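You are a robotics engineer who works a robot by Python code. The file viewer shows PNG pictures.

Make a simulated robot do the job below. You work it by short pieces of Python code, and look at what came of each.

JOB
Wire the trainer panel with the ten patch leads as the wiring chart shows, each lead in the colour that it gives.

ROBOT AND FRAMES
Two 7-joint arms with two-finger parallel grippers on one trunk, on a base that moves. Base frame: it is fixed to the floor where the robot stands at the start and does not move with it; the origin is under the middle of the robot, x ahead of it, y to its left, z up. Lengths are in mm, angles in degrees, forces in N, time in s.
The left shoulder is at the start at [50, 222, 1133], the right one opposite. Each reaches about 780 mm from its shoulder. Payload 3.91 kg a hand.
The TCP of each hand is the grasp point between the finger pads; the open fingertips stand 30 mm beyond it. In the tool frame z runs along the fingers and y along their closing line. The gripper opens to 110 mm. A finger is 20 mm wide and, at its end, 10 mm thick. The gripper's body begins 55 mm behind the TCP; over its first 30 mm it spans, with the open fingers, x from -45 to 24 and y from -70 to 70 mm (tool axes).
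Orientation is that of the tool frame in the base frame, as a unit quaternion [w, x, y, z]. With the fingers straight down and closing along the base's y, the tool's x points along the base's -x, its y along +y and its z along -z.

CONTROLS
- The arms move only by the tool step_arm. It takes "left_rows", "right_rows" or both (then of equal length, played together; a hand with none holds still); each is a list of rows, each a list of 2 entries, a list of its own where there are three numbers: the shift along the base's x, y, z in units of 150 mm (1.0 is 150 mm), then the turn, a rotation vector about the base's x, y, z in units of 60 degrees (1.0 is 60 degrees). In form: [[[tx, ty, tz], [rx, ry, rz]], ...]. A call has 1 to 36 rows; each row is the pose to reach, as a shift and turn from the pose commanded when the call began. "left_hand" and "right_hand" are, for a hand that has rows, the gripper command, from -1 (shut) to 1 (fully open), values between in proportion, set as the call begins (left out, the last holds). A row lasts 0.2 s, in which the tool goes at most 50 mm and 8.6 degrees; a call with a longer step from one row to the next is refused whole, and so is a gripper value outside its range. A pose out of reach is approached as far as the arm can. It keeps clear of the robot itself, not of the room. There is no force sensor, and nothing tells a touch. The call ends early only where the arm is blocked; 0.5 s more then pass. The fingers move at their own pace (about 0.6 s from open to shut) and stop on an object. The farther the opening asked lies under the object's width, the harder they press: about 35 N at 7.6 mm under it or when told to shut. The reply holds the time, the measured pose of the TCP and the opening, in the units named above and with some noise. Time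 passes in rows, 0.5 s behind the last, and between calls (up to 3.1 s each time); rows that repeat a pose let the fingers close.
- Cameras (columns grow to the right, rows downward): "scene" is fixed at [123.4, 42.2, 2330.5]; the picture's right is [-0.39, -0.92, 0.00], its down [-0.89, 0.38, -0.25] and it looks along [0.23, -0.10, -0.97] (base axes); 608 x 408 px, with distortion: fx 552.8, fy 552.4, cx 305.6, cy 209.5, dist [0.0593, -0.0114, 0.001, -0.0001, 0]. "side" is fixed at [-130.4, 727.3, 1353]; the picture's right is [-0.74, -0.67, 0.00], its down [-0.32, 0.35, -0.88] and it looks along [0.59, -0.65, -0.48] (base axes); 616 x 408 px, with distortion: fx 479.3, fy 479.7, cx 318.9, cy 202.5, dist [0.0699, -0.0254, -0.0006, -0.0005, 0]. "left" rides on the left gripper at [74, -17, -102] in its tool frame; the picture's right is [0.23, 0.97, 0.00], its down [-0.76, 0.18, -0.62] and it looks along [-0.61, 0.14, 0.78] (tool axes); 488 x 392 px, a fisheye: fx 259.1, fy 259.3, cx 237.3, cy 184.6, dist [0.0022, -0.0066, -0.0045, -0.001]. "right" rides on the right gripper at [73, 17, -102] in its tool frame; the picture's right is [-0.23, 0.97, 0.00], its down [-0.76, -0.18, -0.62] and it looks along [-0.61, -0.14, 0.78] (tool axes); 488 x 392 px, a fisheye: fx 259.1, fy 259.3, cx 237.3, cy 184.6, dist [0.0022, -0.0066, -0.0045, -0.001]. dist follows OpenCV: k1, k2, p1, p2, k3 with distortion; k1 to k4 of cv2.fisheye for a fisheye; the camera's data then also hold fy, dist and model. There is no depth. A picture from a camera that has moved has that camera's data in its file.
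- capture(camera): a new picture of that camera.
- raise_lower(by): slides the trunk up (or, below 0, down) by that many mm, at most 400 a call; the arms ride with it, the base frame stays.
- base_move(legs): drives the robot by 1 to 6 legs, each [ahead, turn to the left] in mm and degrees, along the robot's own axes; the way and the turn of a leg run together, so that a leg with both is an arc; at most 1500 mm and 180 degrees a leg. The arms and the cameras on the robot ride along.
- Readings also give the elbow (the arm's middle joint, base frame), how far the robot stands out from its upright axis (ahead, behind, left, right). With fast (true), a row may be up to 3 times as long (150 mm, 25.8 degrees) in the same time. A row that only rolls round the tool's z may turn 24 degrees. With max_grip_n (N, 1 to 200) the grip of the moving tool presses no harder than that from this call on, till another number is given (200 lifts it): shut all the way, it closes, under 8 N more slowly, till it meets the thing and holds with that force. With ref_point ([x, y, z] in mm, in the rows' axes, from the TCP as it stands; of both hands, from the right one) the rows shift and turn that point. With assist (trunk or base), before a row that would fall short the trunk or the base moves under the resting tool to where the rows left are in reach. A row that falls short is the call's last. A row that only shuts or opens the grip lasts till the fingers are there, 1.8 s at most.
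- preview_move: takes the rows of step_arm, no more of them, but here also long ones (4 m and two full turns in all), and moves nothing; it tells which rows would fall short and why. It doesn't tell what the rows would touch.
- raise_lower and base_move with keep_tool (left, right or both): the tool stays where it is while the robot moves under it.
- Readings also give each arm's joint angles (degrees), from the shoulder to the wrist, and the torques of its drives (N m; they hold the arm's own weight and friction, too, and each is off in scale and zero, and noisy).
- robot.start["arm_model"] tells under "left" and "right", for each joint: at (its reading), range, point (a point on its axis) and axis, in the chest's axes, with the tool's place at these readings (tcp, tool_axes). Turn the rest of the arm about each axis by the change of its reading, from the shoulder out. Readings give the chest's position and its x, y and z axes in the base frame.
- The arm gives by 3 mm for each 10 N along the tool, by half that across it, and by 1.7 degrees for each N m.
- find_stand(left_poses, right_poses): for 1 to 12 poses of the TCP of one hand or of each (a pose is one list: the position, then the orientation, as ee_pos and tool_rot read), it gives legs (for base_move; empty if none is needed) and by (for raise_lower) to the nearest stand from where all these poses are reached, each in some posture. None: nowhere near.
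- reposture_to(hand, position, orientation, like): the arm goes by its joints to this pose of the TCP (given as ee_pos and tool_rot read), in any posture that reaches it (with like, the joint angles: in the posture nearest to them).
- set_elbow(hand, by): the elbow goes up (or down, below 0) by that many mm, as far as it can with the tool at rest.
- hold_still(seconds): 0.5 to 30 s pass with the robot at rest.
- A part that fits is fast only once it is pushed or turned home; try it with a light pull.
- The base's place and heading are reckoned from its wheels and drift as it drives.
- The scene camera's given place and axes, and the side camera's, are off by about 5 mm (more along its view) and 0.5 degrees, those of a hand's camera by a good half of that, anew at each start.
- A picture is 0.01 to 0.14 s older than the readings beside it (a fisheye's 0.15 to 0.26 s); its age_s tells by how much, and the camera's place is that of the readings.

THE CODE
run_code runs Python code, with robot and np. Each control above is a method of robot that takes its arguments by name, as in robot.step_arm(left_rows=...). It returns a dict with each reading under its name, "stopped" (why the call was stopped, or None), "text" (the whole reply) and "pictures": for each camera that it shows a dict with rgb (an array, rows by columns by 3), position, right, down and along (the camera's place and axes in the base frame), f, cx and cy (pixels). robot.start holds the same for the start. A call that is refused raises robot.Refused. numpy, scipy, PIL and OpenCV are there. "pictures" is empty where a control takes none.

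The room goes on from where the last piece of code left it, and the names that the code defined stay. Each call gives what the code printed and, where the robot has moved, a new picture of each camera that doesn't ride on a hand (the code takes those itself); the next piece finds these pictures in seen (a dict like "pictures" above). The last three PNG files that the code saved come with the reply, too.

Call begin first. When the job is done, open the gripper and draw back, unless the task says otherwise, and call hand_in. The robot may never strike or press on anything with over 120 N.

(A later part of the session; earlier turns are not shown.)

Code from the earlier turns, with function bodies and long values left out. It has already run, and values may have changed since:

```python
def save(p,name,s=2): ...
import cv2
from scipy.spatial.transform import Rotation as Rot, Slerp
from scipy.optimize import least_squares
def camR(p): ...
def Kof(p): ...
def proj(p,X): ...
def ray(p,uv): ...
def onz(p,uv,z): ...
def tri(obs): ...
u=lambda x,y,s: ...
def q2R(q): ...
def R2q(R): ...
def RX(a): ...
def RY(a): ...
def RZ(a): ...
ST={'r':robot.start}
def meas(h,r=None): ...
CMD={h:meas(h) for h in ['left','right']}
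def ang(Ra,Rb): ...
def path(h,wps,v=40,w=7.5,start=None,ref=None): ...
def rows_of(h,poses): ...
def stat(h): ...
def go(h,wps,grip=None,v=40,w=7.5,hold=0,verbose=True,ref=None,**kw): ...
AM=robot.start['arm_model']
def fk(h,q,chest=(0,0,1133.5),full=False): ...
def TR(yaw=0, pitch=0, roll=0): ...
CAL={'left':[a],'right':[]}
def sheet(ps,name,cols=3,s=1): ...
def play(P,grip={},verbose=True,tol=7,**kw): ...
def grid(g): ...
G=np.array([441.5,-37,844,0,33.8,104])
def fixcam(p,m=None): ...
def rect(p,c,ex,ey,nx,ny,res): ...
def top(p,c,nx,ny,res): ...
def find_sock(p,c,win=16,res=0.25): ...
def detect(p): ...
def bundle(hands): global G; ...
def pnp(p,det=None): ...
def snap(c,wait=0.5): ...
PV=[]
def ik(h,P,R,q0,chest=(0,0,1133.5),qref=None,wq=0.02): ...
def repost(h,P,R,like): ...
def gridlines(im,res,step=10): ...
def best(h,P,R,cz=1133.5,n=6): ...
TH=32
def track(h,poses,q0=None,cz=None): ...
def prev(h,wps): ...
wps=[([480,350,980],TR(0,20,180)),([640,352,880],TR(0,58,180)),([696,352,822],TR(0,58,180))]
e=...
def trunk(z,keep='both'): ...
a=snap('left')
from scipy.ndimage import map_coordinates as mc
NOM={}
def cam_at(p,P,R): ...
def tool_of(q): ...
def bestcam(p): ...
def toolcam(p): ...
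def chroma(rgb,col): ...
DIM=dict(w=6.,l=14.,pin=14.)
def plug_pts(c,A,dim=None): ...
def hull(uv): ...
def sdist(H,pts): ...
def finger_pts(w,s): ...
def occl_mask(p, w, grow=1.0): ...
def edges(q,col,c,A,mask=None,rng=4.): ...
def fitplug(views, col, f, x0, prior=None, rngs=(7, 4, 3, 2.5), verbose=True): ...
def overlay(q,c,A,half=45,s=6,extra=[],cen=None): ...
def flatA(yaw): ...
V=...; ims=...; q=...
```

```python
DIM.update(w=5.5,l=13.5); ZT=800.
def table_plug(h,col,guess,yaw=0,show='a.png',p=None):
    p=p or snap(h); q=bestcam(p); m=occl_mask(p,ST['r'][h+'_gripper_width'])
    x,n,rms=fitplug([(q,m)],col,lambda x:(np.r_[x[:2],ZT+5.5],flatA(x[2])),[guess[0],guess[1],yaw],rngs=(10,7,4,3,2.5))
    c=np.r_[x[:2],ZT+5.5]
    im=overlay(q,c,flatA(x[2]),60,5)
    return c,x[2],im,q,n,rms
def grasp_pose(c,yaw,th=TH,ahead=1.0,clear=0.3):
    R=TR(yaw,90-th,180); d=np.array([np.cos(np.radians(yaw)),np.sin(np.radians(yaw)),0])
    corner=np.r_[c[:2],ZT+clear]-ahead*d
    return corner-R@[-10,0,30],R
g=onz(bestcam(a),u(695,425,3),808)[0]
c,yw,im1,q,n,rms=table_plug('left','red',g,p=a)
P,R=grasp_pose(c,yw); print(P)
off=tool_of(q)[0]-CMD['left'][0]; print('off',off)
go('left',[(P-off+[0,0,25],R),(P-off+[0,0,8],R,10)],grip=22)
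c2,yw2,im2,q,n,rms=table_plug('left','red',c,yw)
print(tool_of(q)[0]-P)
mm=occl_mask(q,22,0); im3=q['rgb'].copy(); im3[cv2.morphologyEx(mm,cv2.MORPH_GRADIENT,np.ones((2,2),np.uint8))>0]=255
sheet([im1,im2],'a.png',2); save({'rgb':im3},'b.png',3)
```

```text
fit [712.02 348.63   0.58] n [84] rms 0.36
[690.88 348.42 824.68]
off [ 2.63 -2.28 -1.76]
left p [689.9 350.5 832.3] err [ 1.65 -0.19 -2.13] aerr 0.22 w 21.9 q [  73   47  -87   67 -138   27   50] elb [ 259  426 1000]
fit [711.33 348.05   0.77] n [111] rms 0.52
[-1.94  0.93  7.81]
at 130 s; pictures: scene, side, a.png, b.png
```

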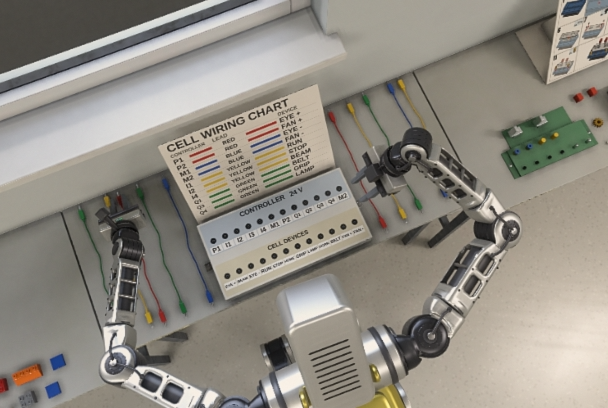

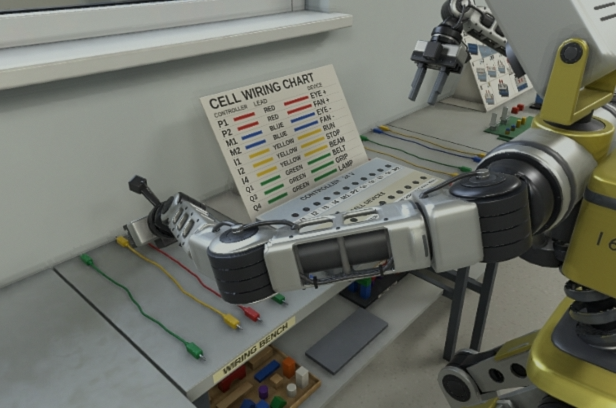

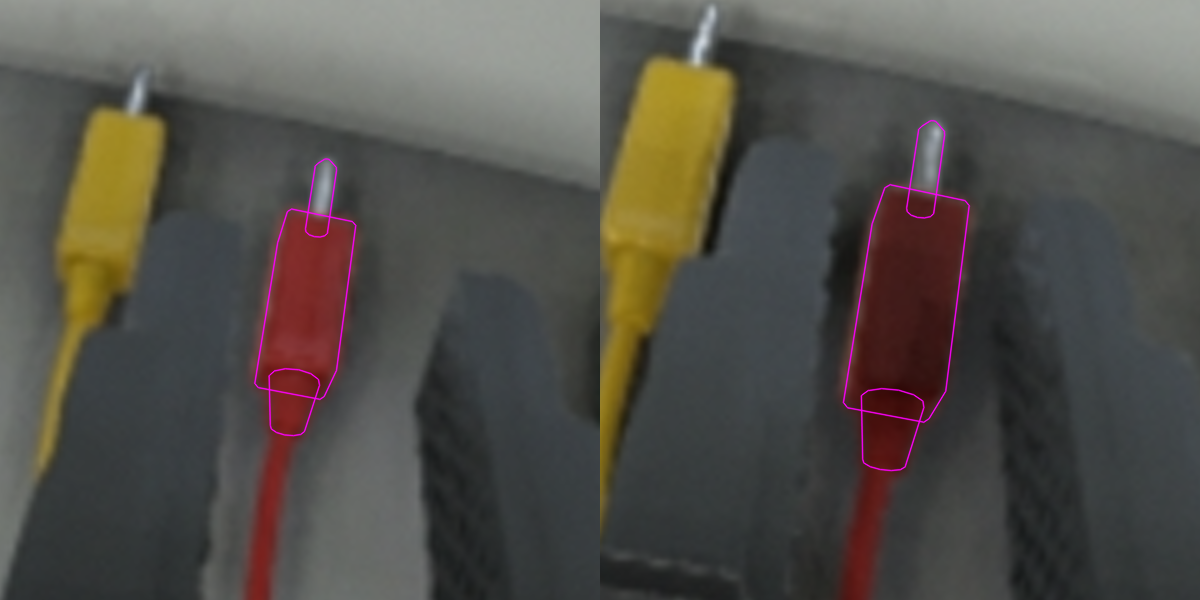

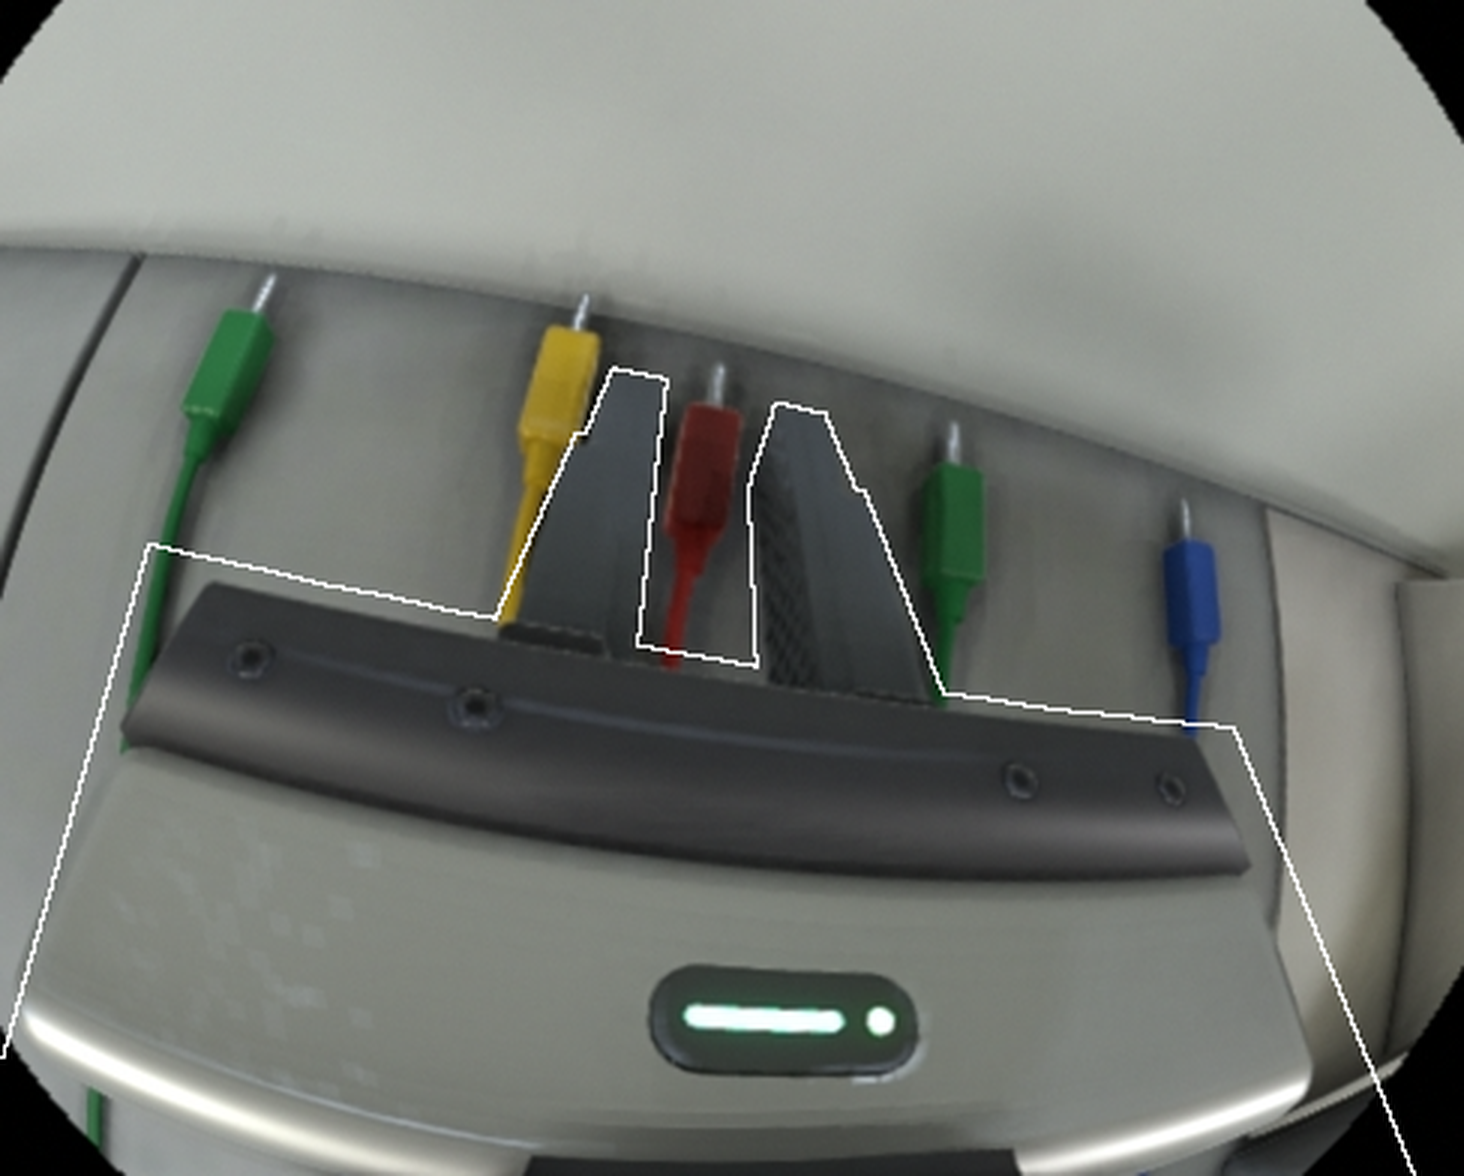

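```python
P,R=grasp_pose(c2,yw2); off=tool_of(q)[0]-CMD['left'][0]
for dz in (3,1.5,0):
    r=go('left',[(P-off+[0,0,dz],R,5)],hold=1); print(r['left_joint torques'])
r=go('left',[(P-off,R)],grip=0,hold=4); print(r['left_joint torques'])
go('left',[(P-off+[-8,0,30],R,10)])
a=snap('left')
def held_A(th): # plug axes in tool frame
    return RY(th)
PC0=np.array([-10,0,30.])+TR(0,90-TH,180).T@np.array([1.0,0,5.2])
print(PC0, TR(0,90-TH,180).T@[1,0,0])
tq=toolcam(a)
x,n,rms=fitplug([(tq,None)],'red',lambda x:(np.array([x[0],x[1],x[2]]),RY(x[3])),[PC0[0],0,PC0[2],TH],prior=[.05,.05,.05,.05])
sheet([overlay(tq,x[:3],RY(x[3]),50,8)],'a.png',1)
```

```text
left p [689.8 348.9 828.4] err [ 0.3  -0.22 -1.23] aerr 0.18 w 21.9 q [  73   46  -87   66 -139   26   50] elb [ 258  425 1001]
[13.13, 0.41, 5.49, 0.49, -0.44, -0.64, 0.12]
left p [690.8 349.  826. ] err [ 1.3  -0.12 -2.13] aerr 0.18 w 21.9 q [  73   46  -87   66 -139   26   50] elb [259 425 996]
[13.3, 0.36, 5.33, 0.71, -0.43, -0.63, 0.16]
left p [690.8 349.  824.5] err [ 1.3  -0.12 -2.13] aerr 0.11 w 21.9 q [  72   46  -87   66 -139   26   50] elb [ 259  424 1000]
[13.6, 0.51, 5.28, 0.92, -0.39, -0.65, 0.14]
left p [690.8 348.9 824.5] err [ 1.3  -0.22 -2.13] aerr 0.11 w 10.7 q [  72   46  -87   66 -139   26   50] elb [ 259  424 1000]
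[13.83, 1.19, 4.86, 0.9, -0.35, -0.58, 0.14]
left p [680.4 348.7 854.1] err [-1.1  -0.42 -2.53] aerr 0.18 w 10.7 q [  75   50  -86   72 -138   30   49] elb [ 250  435 1008]
[-5.06  0.   28.09] [0.53 0.   0.85]
fit [-20.4    6.24  61.38  28.84] n [72] rms 0.56
at 135 s; pictures: scene, side, a.png
```

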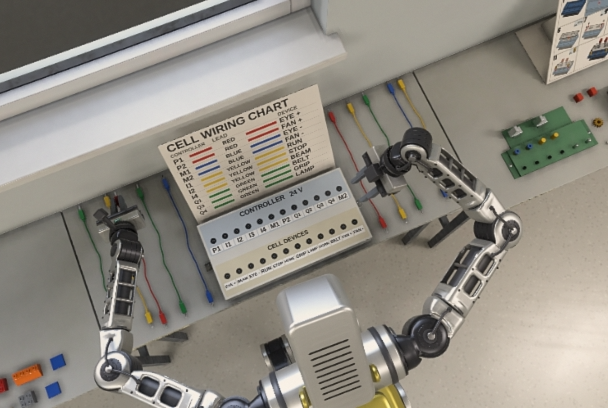

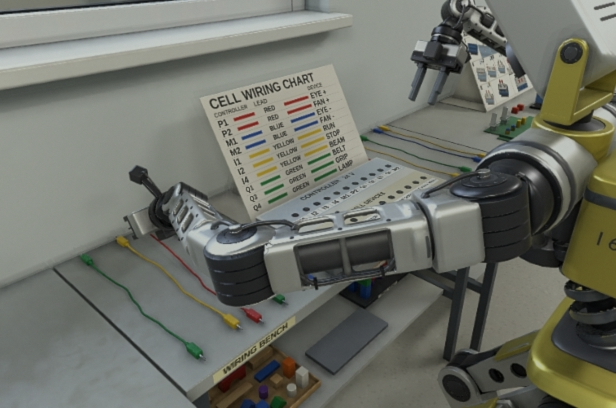

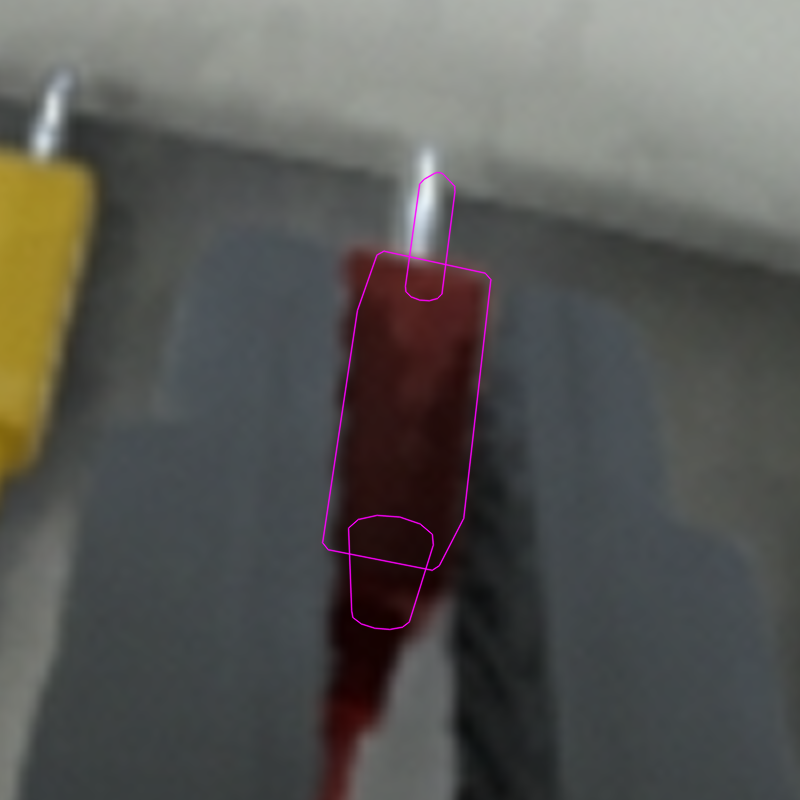

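```python
def chk(h,wps,v=120,w=20):
    P=path(h,wps,v=v,w=w)
    if len(P)>36: P=P[:35]+[P[-1]]
    r=robot.preview_move(**{h+'_rows':rows_of(h,P)})
    ok='every row is in reach' in r['text']
    if not ok: print('PREVIEW',r['text'])
    return ok
def sgo(h,wps,**kw):
    if not chk(h,wps): raise RuntimeError('preview')
    return go(h,wps,**kw)
sgo('left',[([600,349,960],TR(0,58,180))],v=30)
trunk(1180,keep='both')
sgo('left',[([500,349,1100],TR(0,50,180)),([420,340,1200],TR(0,40,180))],v=25)
robot.hold_still(seconds=1)
b=snap('right'); a=snap('left'); s=snap('side',0)
sheet([a,b],'a.png',2,2); save(s,'b.png',2)
```

```text
left p [600.6 350.2 957. ] err [ 0.6  1.2 -3. ] aerr 0.26 w 10.7 q [  85   67  -84   99 -131   46   48] elb [ 186  487 1051]
trunk [-0.4, 0.4, 1179.4] None
left p [601.  350.6 956.5] err [ 1.   1.6 -3.5] aerr 0.24 w 10.7 q [  71   64  -88   94 -153   34   66] elb [ 195  481 1130]
right p [ 420.2 -250.  1049.9] err [ 1.  -0.5 -1. ] aerr 0.00 w 39.9 q [ 78  69 -70 104 -66  82 124] elb [ 173 -491 1162]
left p [ 417.6  340.  1199.6] err [-2.4  0.  -0.4] aerr 0.17 w 10.7 q [100  81 -65 122 -96  89  41] elb [ 114  512 1202]
at 146 s; pictures: scene, side, a.png, b.png
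```

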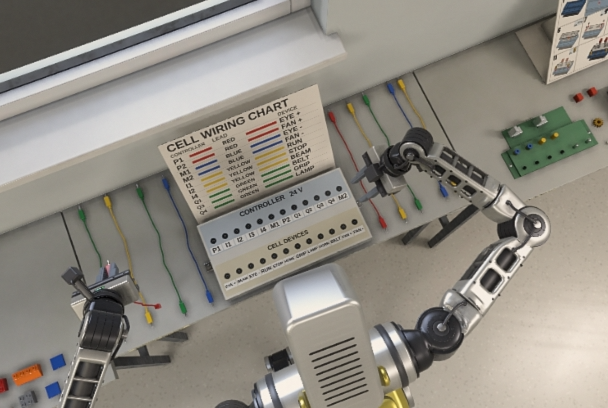

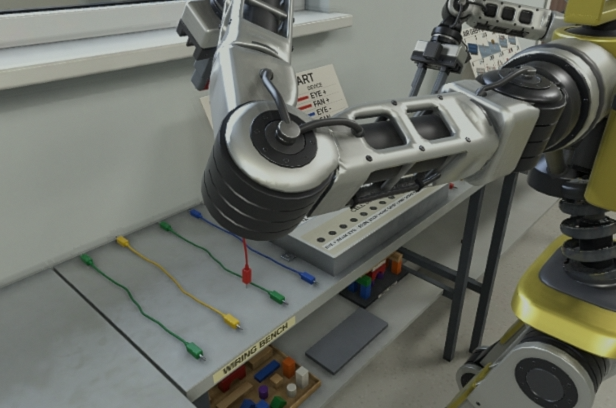

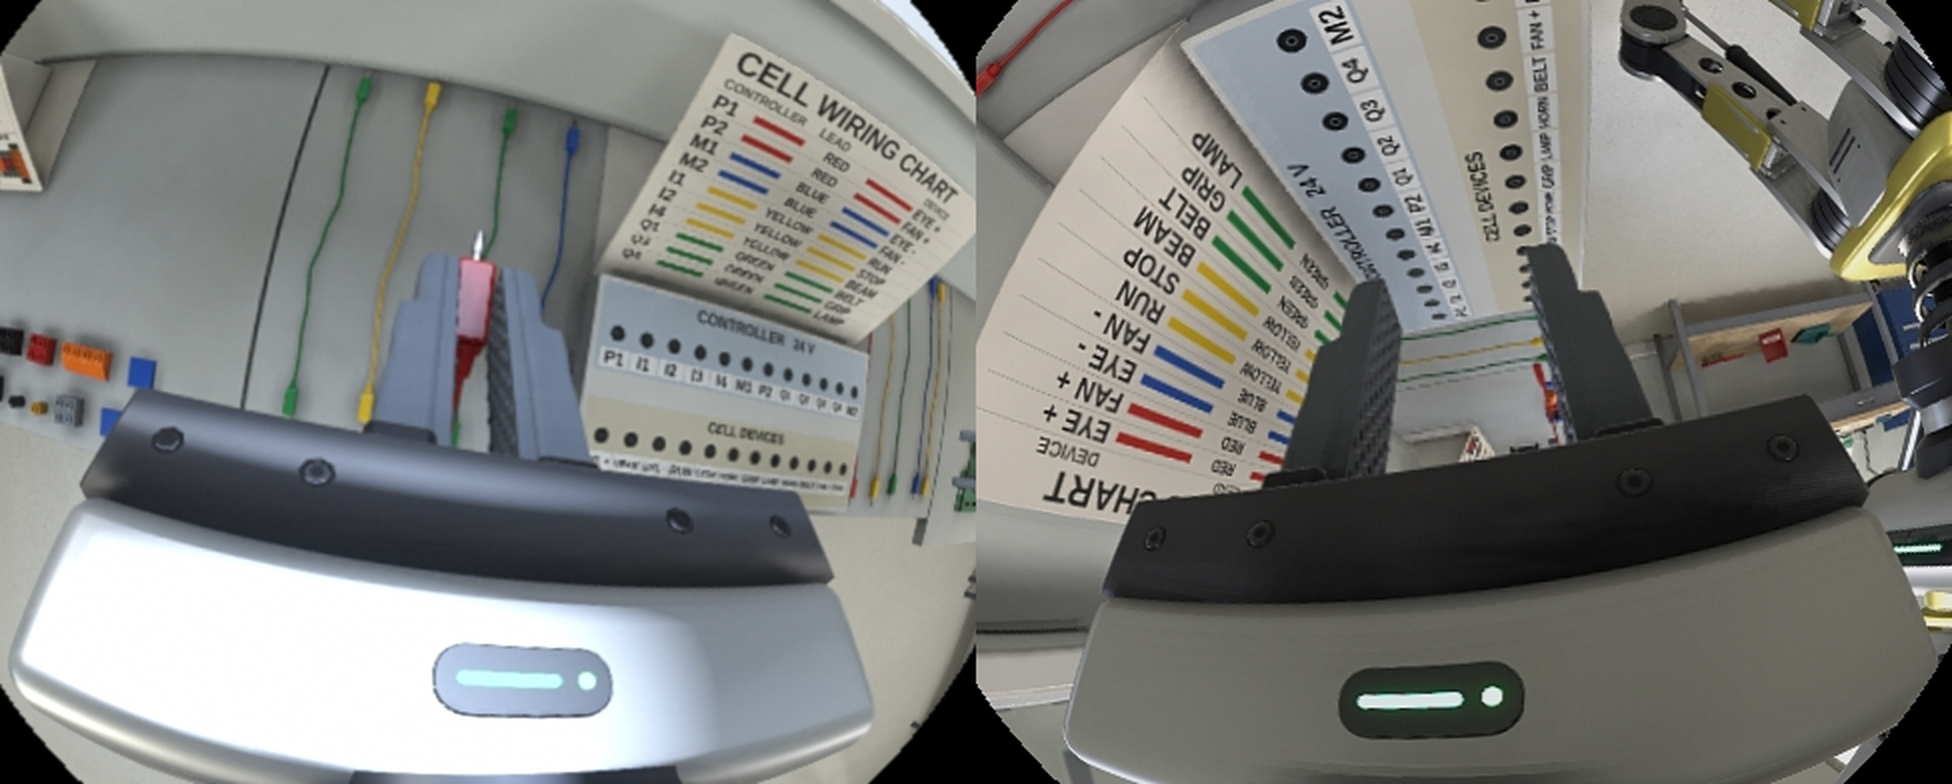

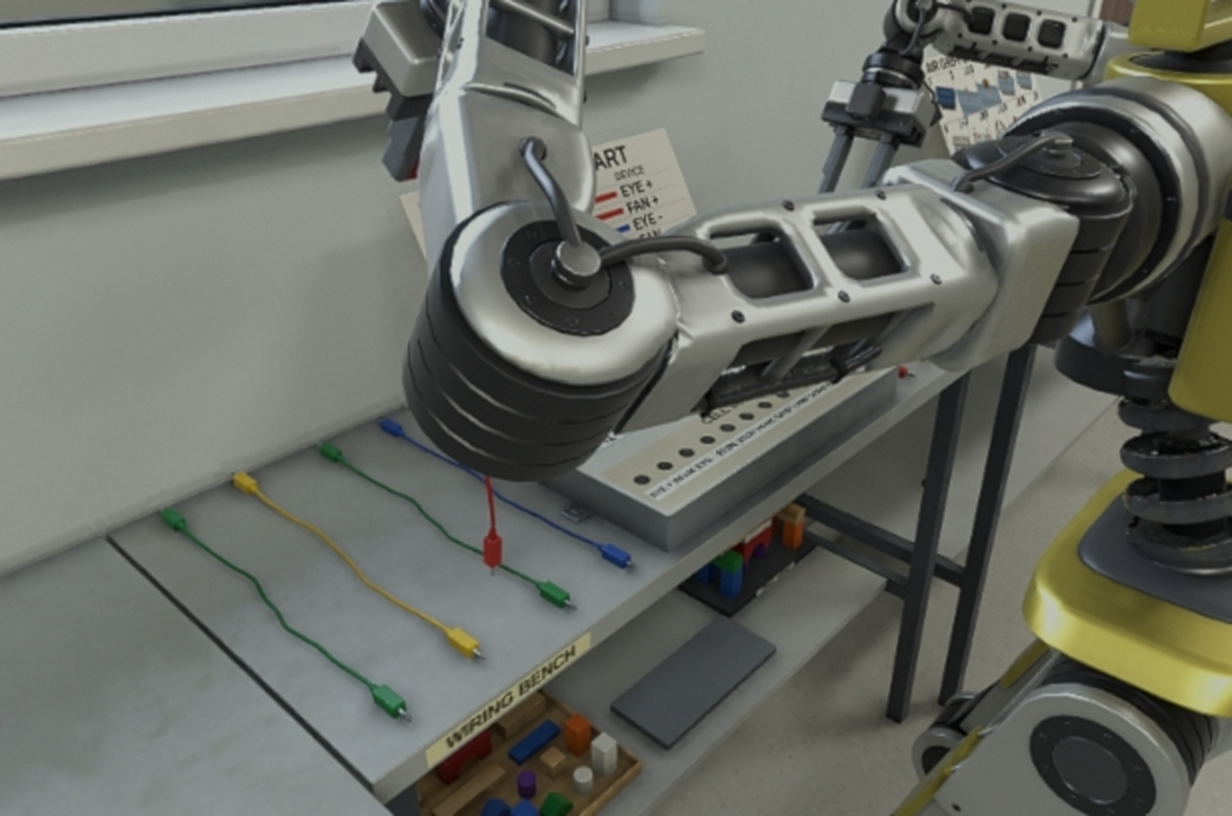

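```python
print(tri([(s,u(492,549,2)),(seen['scene'],(157,306))]))
def smooth(h,P1,R1,T):
    p0,R0=CMD[h]; R1=R0 if R1 is None else R1; n=int(round(T/0.2)); rv=Rot.from_matrix(R1@R0.T).as_rotvec(); out=[]
    for i in range(1,n+1):
        t=i/n; t=t*t*(3-2*t); out.append((p0+(np.array(P1,float)-p0)*t,Rot.from_rotvec(rv*t).as_matrix()@R0))
    return out
sgo('left',[([430,330,1300],TR(0,40,180))],v=25)
assert chk('left',[([450,60,1310],TR(0,40,180))])
play({'left':smooth('left',[450,60,1310],None,4.4)})
sgo('right',[([415,-30,1030],TR(90,32,0))],grip=40)
ims=[]
for i in range(6):
    b=snap('right',0.5); ims.append(b)
sheet(ims,'a.png',3,1.3); s=snap('side',0); save(s,'b.png',2)
```

```text
(array([378.04, 348.01, 880.88]), [1.2, 0.7])
left p [ 429.5  329.5 1300.9] err [-0.5 -0.5  0.9] aerr 0.20 w 10.7 q [115  66 -65 106 -92 103  38] elb [ 168  488 1250]
left p [ 449.5   60.8 1309.6] err [-0.5  0.8 -0.4] aerr 0.20 w 10.7 q [125  23 -78  96 -94 100  72] elb [ 275  322 1346]
right p [ 414.6  -29.3 1030.8] err [-0.4  0.7  0.8] aerr 0.25 w 39.9 q [ 80  37 -76 108 -84  71 158] elb [ 295 -386 1143]
at 158 s; pictures: scene, side, a.png, b.png
```

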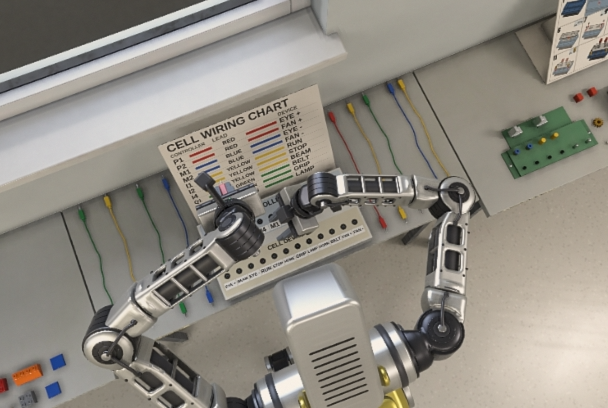

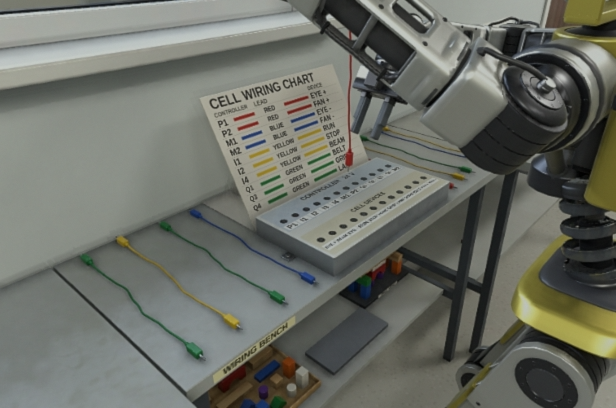

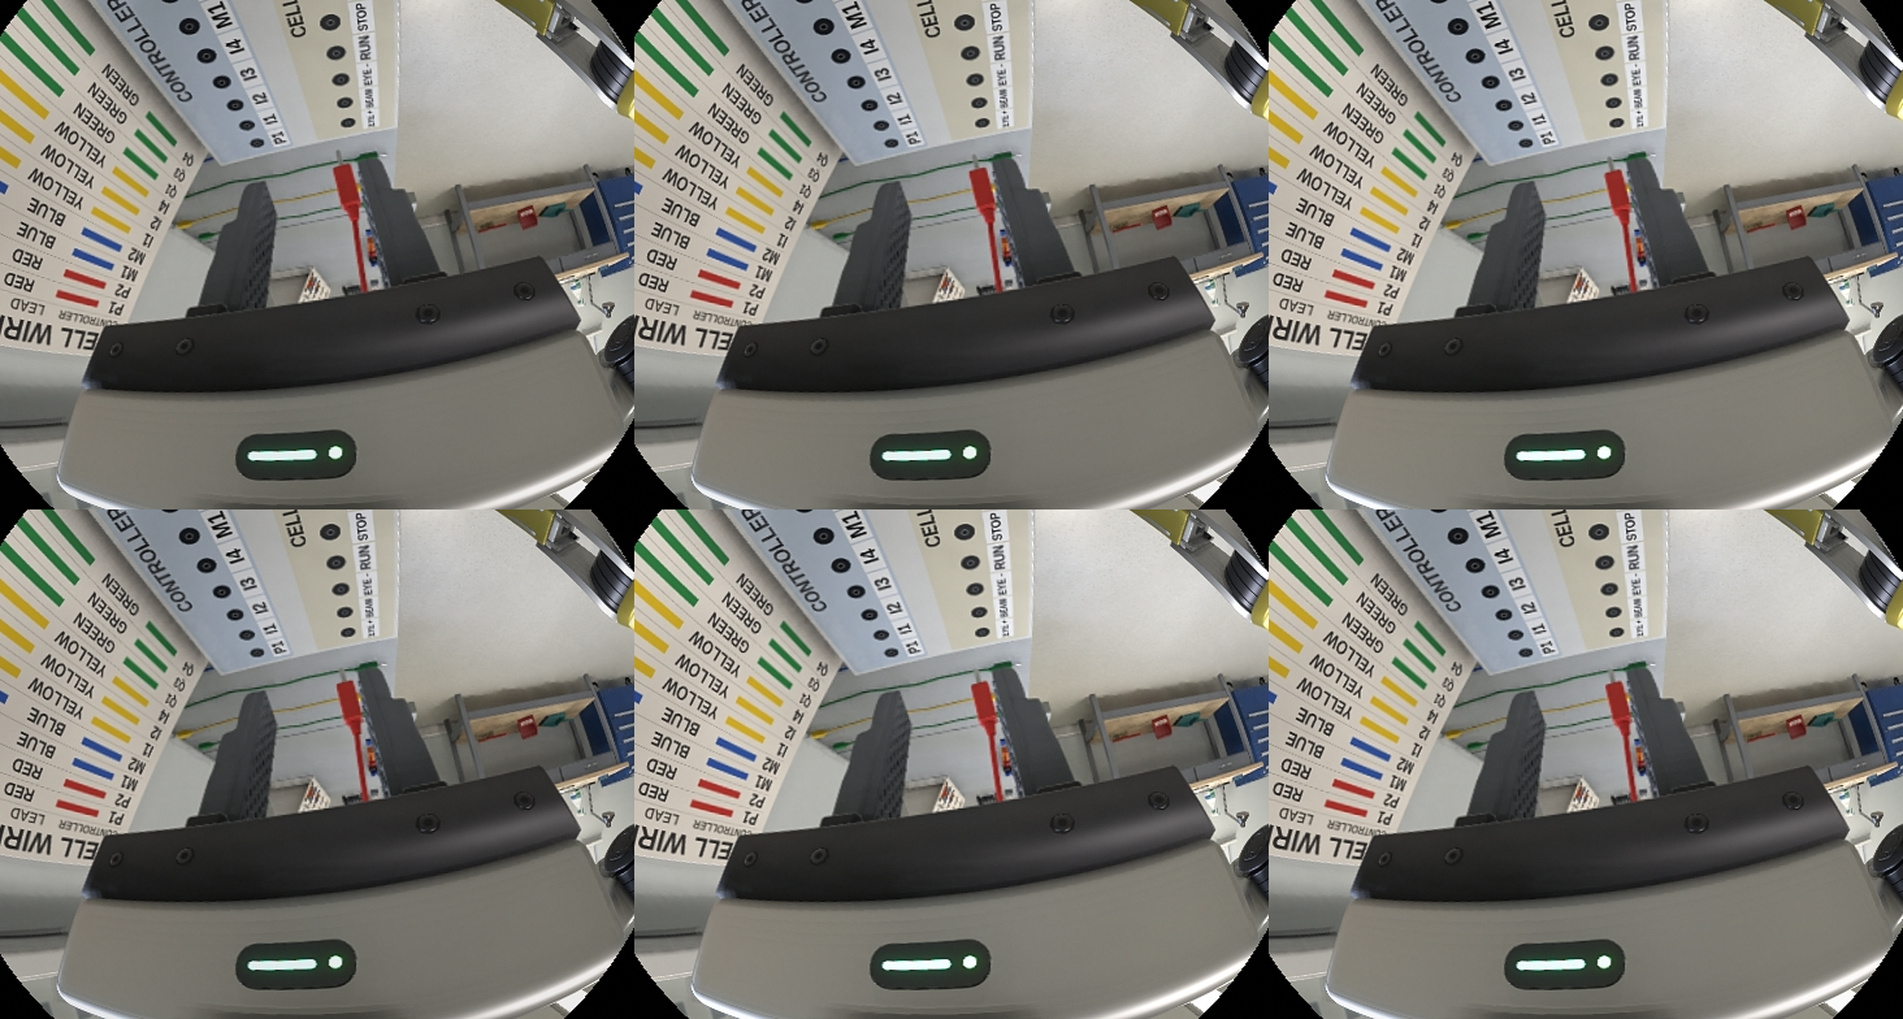

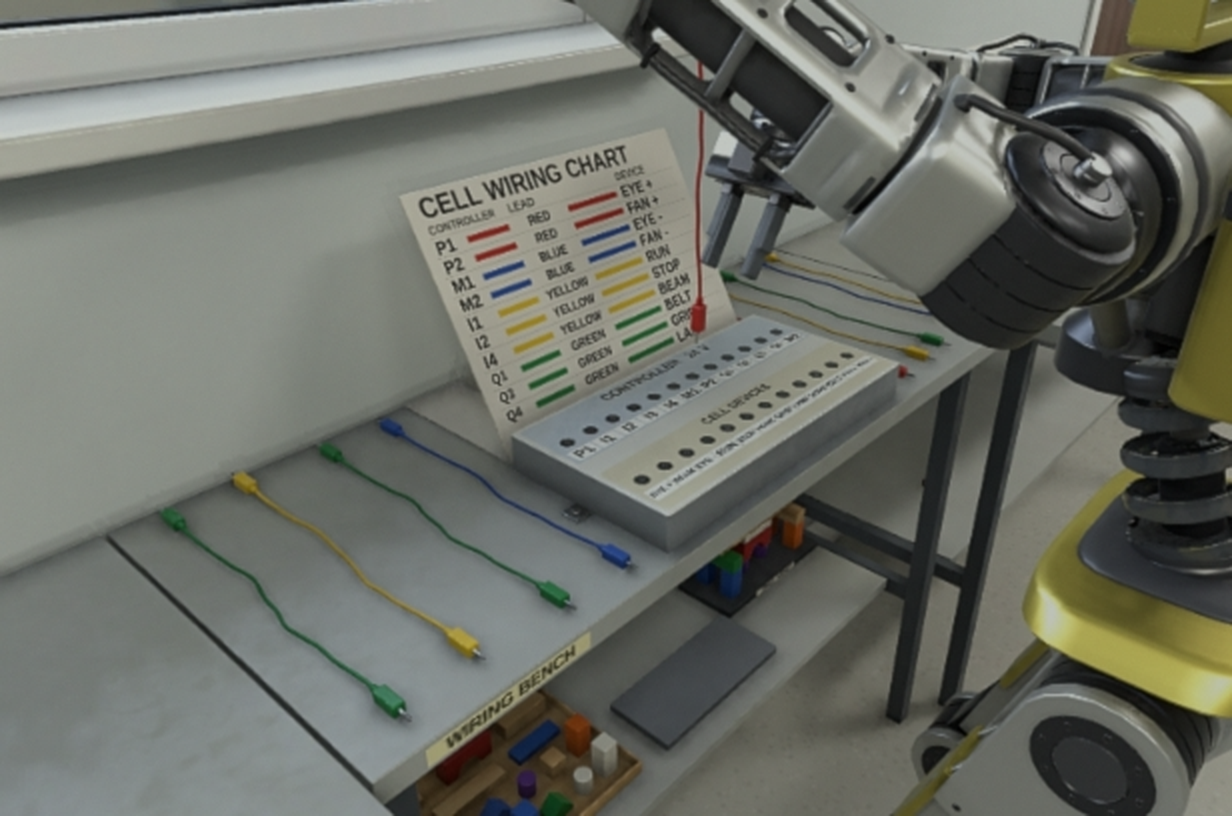

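```python
def blobs(p,col,thr=25):
    C=chroma(p['rgb'],col); n,lab,st,cen=cv2.connectedComponentsWithStats((C>thr).astype(np.uint8)); return lab,st,cen
# side camera calibration
s=snap('side',0); SG=grid(G)
g=s['rgb'].astype(float).mean(2)
obs={}
d0=np.array(u(567,442,2))-proj(s,SG[0])[0]; print(d0)
for i,X in enumerate(SG):
    m=proj(s,X)[0]+d0
    for it in range(3):
        x0,y0=int(round(m[0])),int(round(m[1])); W=g[y0-3:y0+4,x0-4:x0+5]; w=np.clip((W.min()+np.percentile(W,80))/2-W,0,None)
        yy,xx=np.mgrid[y0-3:y0+4,x0-4:x0+5]; m=np.array([(xx*w).sum(),(yy*w).sum()])/w.sum()
    obs[i]=m
extra=[(np.array([359,290.6,805.5]),u(554,594,2)),(np.array([370.4,382.2,805.5]),u(461,641,2))]
def sres(m):
    q=fixcam(s,m); return np.r_[(proj(q,SG)-np.array([obs[i] for i in range(24)])).ravel(),np.concatenate([proj(q,X)[0]-uv for X,uv in extra])*.5,m[:3]/8*.3,m[3:]/.5*.3]
f=least_squares(sres,np.zeros(6),loss='soft_l1',f_scale=.3); SM=f.x; print(SM,f.fun[:48].std())
side=lambda:fixcam(snap('side',0),SM)
b1=snap('right'); sq=side()
X,e=tri([(bestcam(b1),u(1616-1269,698-510,1.3)),(sq,u(698,317,2))]); print(X,e)
def hangA(x): return Rot.from_rotvec(np.radians([x[0],x[1],0])).as_matrix()@RZ(x[2])@RX(180)
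go('right',[([X[0]+25,X[1]-45,X[2]+40],TR(80,32,0))],grip=70); b2=snap('right')
go('right',[([X[0]-25,X[1]-45,X[2]+40],TR(60,32,0))]); b3=snap('right'); sq=side()
V=[(bestcam(p),occl_mask(p,w)) for p,w in ((b1,40),(b2,70),(b3,70))]+[(sq,None)]
for y0 in (0,30,60):
    x,n,rms=fitplug(V,'red',lambda x:(x[:3],hangA(x[3:])),[*X,0,0,y0])
sheet([overlay(q,x[:3],hangA(x[3:]),35,6) for q,_ in V],'a.png',4)
```

```text
[-3.57 -1.05]
[ 7.26  0.4  -7.78  0.06 -0.04  0.17] 0.06720699671441804
[401.42  45.83 978.11] [1.2, 0.5]
right p [ 426.7    0.7 1020.2] err [ 0.28 -0.13  2.09] aerr 0.21 w 70.0 q [ 81  33 -79 107 -92  66 173] elb [ 307 -366 1144]
NOTE ['right hand out of reach, approached as far as the arm can: row 3 (row 3: joint 3, 7 at its end (1 is at the shoulder); short by 9.0 mm and 3.0 degrees)']
STOPPED None ['right']
right p [ 385.9    1.3 1019.8] err [9.48 0.47 1.69] aerr 3.20 w 70.0 q [ 142    6 -147  122  -38    3  174] elb [ 246 -241 1407]
Traceback (most recent call last):
  File "code25", line 24, in <module>
    go('right',[([X[0]-25,X[1]-45,X[2]+40],TR(60,32,0))]); b3=snap('right'); sq=side()
    ~~^^^^^^^^^^^^^^^^^^^^^^^^^^^^^^^^^^^^^^^^^^^^^^^^^^^
  File "code3", line 54, in go
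    return play({h:P},{} if grip is None else {h:grip},verbose,**kw)
  File "code5", line 22, in play
    raise RuntimeError('stopped')
RuntimeError: stopped
at 162 s; pictures: scene, side
```

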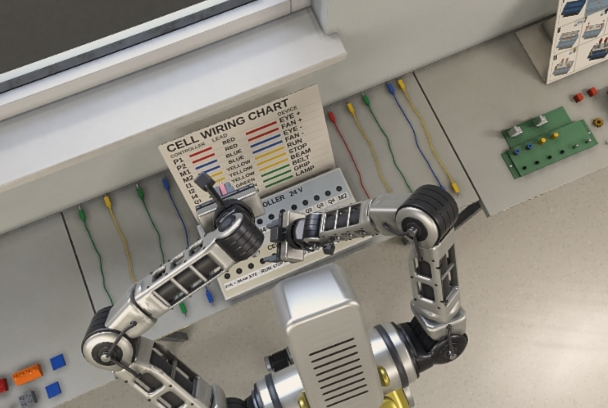

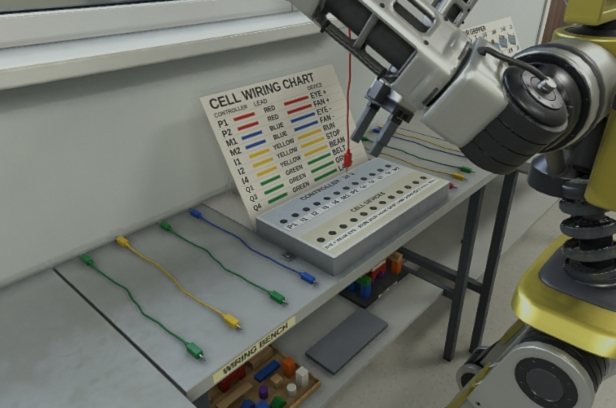

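```python
def swivel(h,q,ch):
    _,_,pts,_=fk(h,q,ch,True); S=pts[1]; W=pts[5]; E=pts[3]; n=(W-S)/np.linalg.norm(W-S); e=(E-S)-n*((E-S)@n)
    up=np.array([0,0,1.])-n*n[2]; up/=np.linalg.norm(up); sd=np.cross(up,n)*(1 if h=='left' else -1)
    return np.degrees(np.arctan2(e@up,e@sd))
def jcheck(h,wps,margin=8,show=False,q0=None,cz=None,start=None):
    lo,hi=np.array(AM[h]['range']).T; q=np.array(ST['r'][h+'_joint angles'] if q0 is None else q0,float); ch=np.array(ST['r']['chest position'],float)
    if cz: ch[2]=cz
    m0=np.minimum(q-lo,hi-q); ok=True; worst=99
    for P,R in path(h,wps,60,12,start=start):
        def r(x):
            p,Rt=fk(h,x,ch); return np.r_[(p-P),Rot.from_matrix(Rt@R.T).as_rotvec(degrees=True)*3,0.02*(x-q)]
        f=least_squares(r,q,max_nfev=25); q=f.x; e=np.linalg.norm(f.fun[:6]); m=np.minimum(q-lo,hi-q)
        bad=((m<margin)&(m<m0-1)).any() or e>2
        if show or bad: print('  ',h,P.round(),q.round(),'e %.1f'%e,'BAD' if bad else '')
        if bad: ok=False
    return ok,q
def sgo(h,wps,margin=8,**kw):
    if not jcheck(h,wps,margin)[0] or not chk(h,wps): raise RuntimeError('preview')
    return go(h,wps,**kw)
sgo('right',[([400,-40,1040],TR(90,32,0))],margin=-5)
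r=robot.set_elbow(hand='right',by=-240); ST['r']=r; print(r['stopped']); stat('right')
for cz in (1180,):
  for i in (0,2,5,8,11):
    for yaw in (90,100):
        R=TR(yaw,32,0); P=SG[i]+[0,0,14]-R@PC0
        q,e=ik('right',P,R,[78,30,-76,95,-84,65,150],(0,0,cz)); print(i,yaw,q.round(),round(e,1),fk('right',q,(0,0,cz),True)[2][3])
```

```text
right p [ 399.9  -40.7 1039.3] err [-0.1 -0.7 -0.7] aerr 0.36 w 70.0 q [ 127   31 -131  112  -42   36  136] elb [ 267 -361 1327]
None
right p [ 400.   -40.9 1038.9] err [ 0.  -0.9 -1.1] aerr 0.15 w 70.0 q [ 67  36 -58 112 -91  83 160] elb [ 285 -379 1091]
0 90 [ 70.   2. -85.  62. -92.  57. 144.] 0.0 [ 329.95 -210.44 1077.72]
0 100 [ 69.  -2. -82.  53. -86.  63. 127.] 0.0 [ 328.85 -192.42 1078.36]
2 90 [ 69.  14. -84.  73. -91.  58. 142.] 0.0 [ 324.42 -274.73 1075.57]
2 100 [ 69.  11. -82.  66. -85.  64. 127.] 0.0 [ 326.75 -258.92 1074.95]
5 90 [ 67.  30. -82.  82. -87.  60. 134.] 0.0 [ 297.25 -354.23 1077.99]
5 100 [ 67.  27. -80.  75. -82.  66. 121.] 0.0 [ 304.03 -339.13 1076.21]
8 90 [ 65.  43. -78.  84. -81.  63. 122.] 0.0 [ 259.51 -412.16 1085.16]
8 100 [ 65.  40. -77.  78. -78.  70. 110.] 0.0 [ 270.88 -397.33 1082.44]
11 90 [ 62.  53. -74.  79. -74.  69. 106.] 0.0 [ 225.6  -447.57 1094.27]
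11 100 [ 63.  49. -73.  72. -73.  76.  96.] 0.0 [ 241.25 -433.06 1090.93]
at 165 s; pictures: scene, side
```

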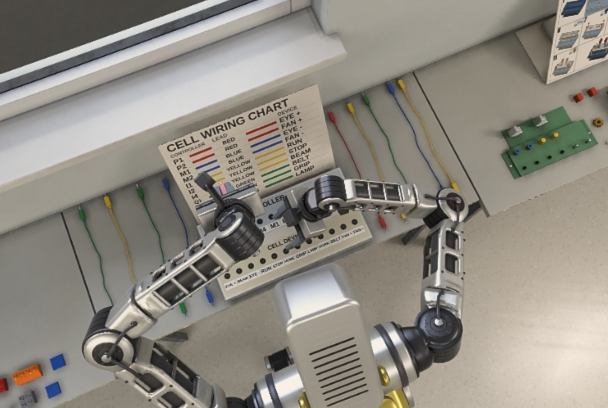

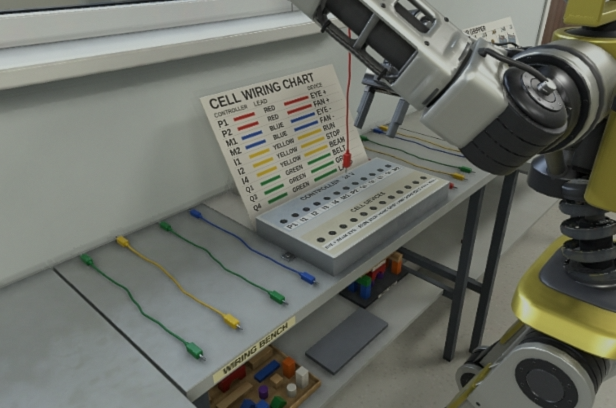

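```python
play({'left':smooth('left',[505,60,1310],None,2.4)})
X=X+[55,0,0]
sgo('right',[(X+[35,-45,35],TR(125,32,0))],grip=70); robot.hold_still(seconds=3); b2=snap('right')
sgo('right',[(X+[0,-50,35],TR(90,32,0))]); b3=snap('right'); sq=side()
V=[(bestcam(p),occl_mask(p,w)) for p,w in ((b2,70),(b3,70))]+[(sq,None)]
def blobc(q,col,X,half=28,mask=None):
    # centre of the plug body near the projection of X: thickest coloured place
    C=chroma(q['rgb'],col); m=proj(q,X)[0]; x0,y0=max(0,int(m[0]-half)),max(0,int(m[1]-half)); W=C[y0:y0+2*half,x0:x0+2*half]
    B=(W>max(18,0.35*np.percentile(W,99))).astype(np.uint8); D=cv2.distanceTransform(np.pad(B,1),cv2.DIST_L2,3)[1:-1,1:-1]
    K=(D>=max(1.2,0.7*D.max())).astype(np.uint8); n,lab,st,cen=cv2.connectedComponentsWithStats(K); i=1+np.argmax(st[1:,4])
    return cen[i]+[x0,y0]
X,e=tri([(q,blobc(q,'red',X,28 if m is not None else 12)) for q,m in V]); print(X,e)
res=[fitplug(V,'red',lambda x:(x[:3],hangA(x[3:])),[*X,0,0,y0]) for y0 in (0,30,60)]
x=min(res,key=lambda t:t[2])[0]
sheet([overlay(q,x[:3],hangA(x[3:]),35,8) for q,_ in V],'a.png',3); sheet([b2,b3],'b.png',2,2)
```

```text
left p [ 503.5   60.1 1311.4] err [-1.5  0.1  1.4] aerr 0.16 w 10.7 q [124  20 -81  84 -97  96  63] elb [ 288  308 1341]
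right p [ 489.1    0.1 1012.2] err [-2.32 -0.73 -0.91] aerr 0.57 w 70.0 q [ 75  12 -63  64 -83  97 106] elb [ 337 -269 1112]
right p [ 457.    -4.  1011.9] err [ 0.58  0.17 -1.21] aerr 0.08 w 70.0 q [ 67  26 -61  96 -95  81 152] elb [ 309 -335 1085]
[447.79  56.19 982.74] [1.1, 0.7, 0.5]
fit [447.16  56.26 982.78   1.1   -0.91   5.01] n [90, 93, 27] rms 0.30
fit [447.16  56.26 982.79   1.12  -0.91   4.99] n [90, 93, 27] rms 0.30
fit [447.16  56.26 982.78   1.15  -0.91  94.97] n [90, 93, 27] rms 0.30
at 175 s; pictures: scene, side, a.png, b.png
```

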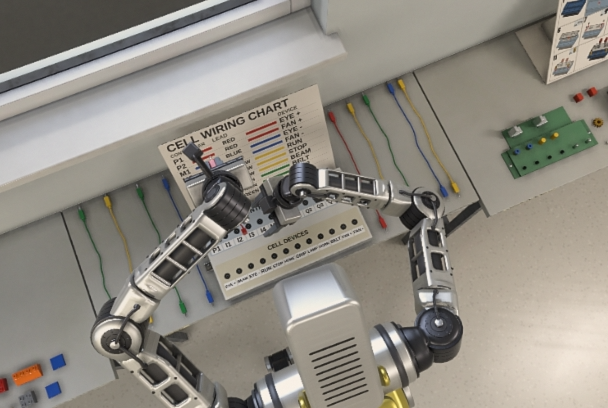

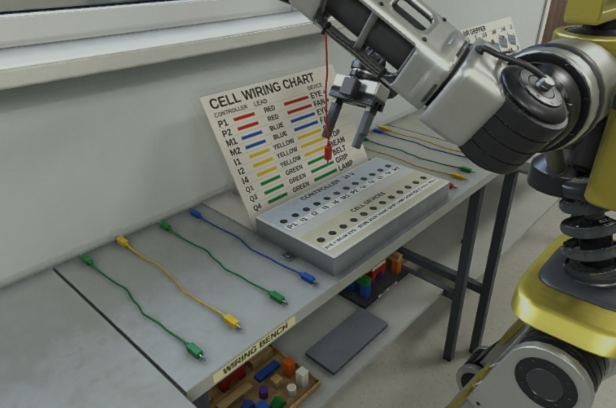

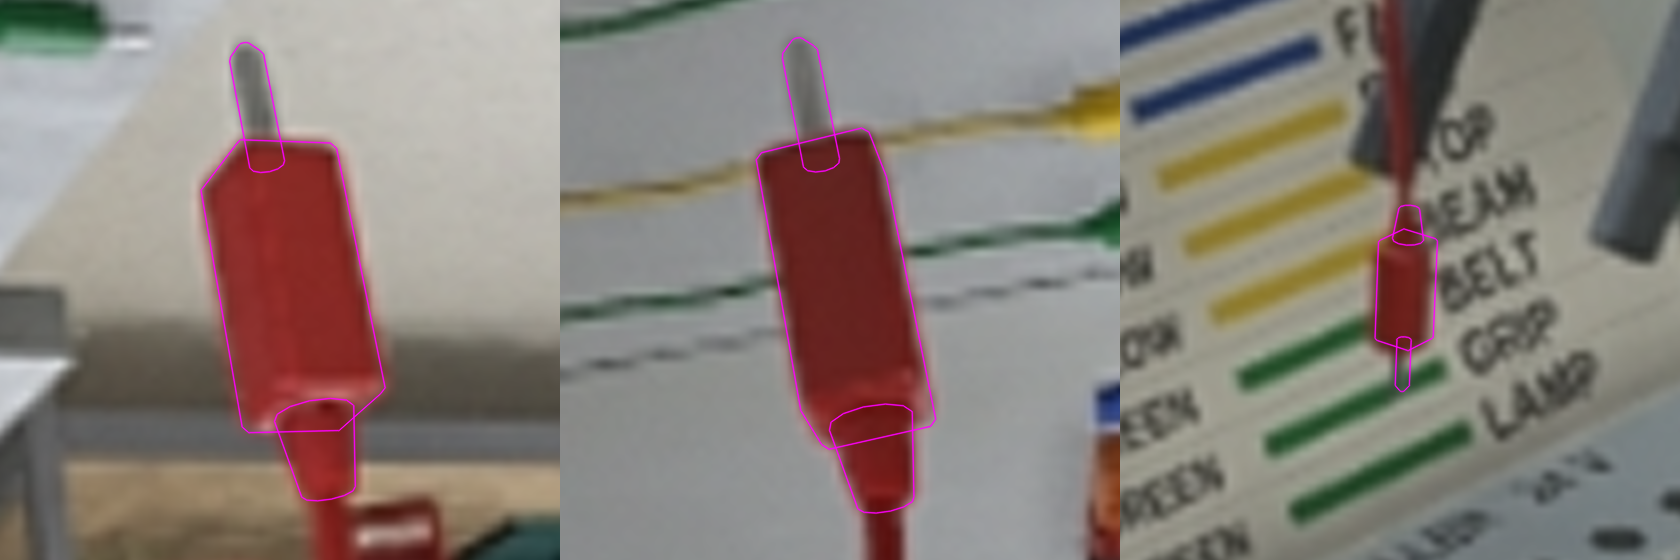

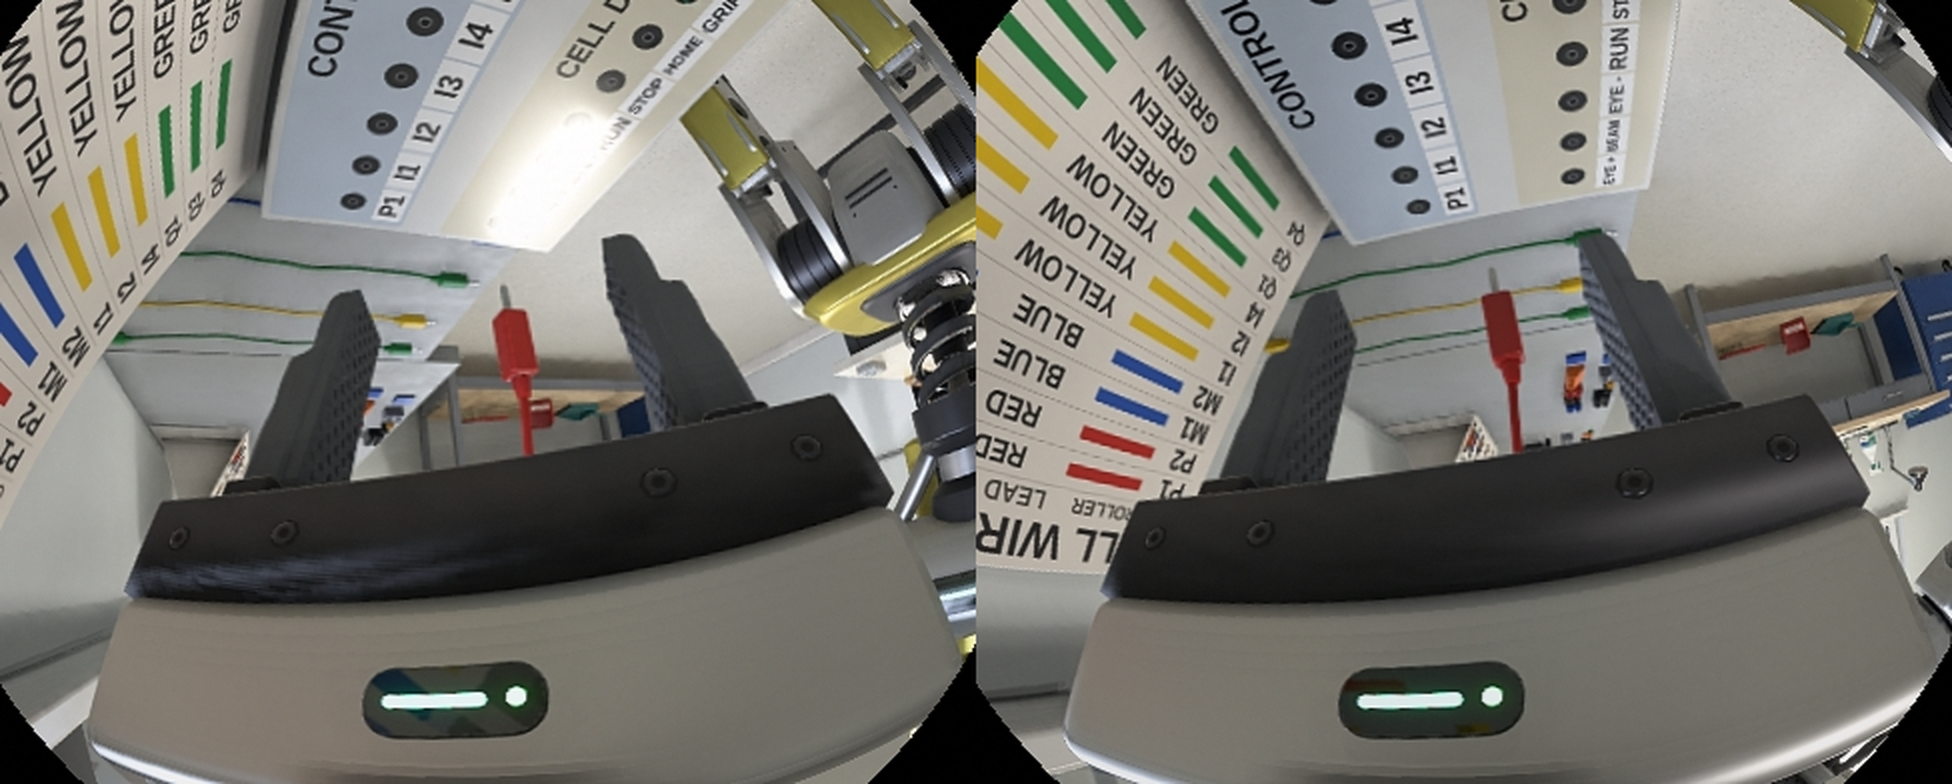

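```python
PC=np.array([-3.5,0,27.5])
Rg=TR(90+x[5]%90 if x[5]%90<45 else x[5]%90,TH,0); Pg=x[:3]-Rg@PC
off=tool_of(V[1][0])[0]-CMD['right'][0]; print(off)
sgo('right',[(Pg-off+[0,-25,0],Rg),(Pg-off,Rg,10)],grip=40)
b4=snap('right'); q=bestcam(b4); m=occl_mask(b4,40)
x2,n,rms=fitplug([(q,m)],'red',lambda x:(x[:3],hangA(x[3:])),x,prior=[.3,.3,.3,.3,.3,.1])
Pt,Rt=tool_of(q); print('plug in tool',Rt.T@(x2[:3]-Pt),Rt.T@hangA(x2[3:])[:,2])
sheet([overlay(q,x2[:3],hangA(x2[3:]),60,6)],'a.png',1)
```

```text
[-0.2  -0.31 -0.81]
right p [ 447.6   40.2 1003.4] err [-1.29  1.1  -1.66] aerr 0.27 w 40.0 q [ 68  19 -64  91 -96  80 150] elb [ 319 -300 1082]
fit [447.25  56.65 982.53   1.74  -0.58   4.44] n [120] rms 0.18
plug in tool [-3.79 -1.34 27.18] [ 0.5  -0.01  0.86]
at 177 s; pictures: scene, side, a.png
```

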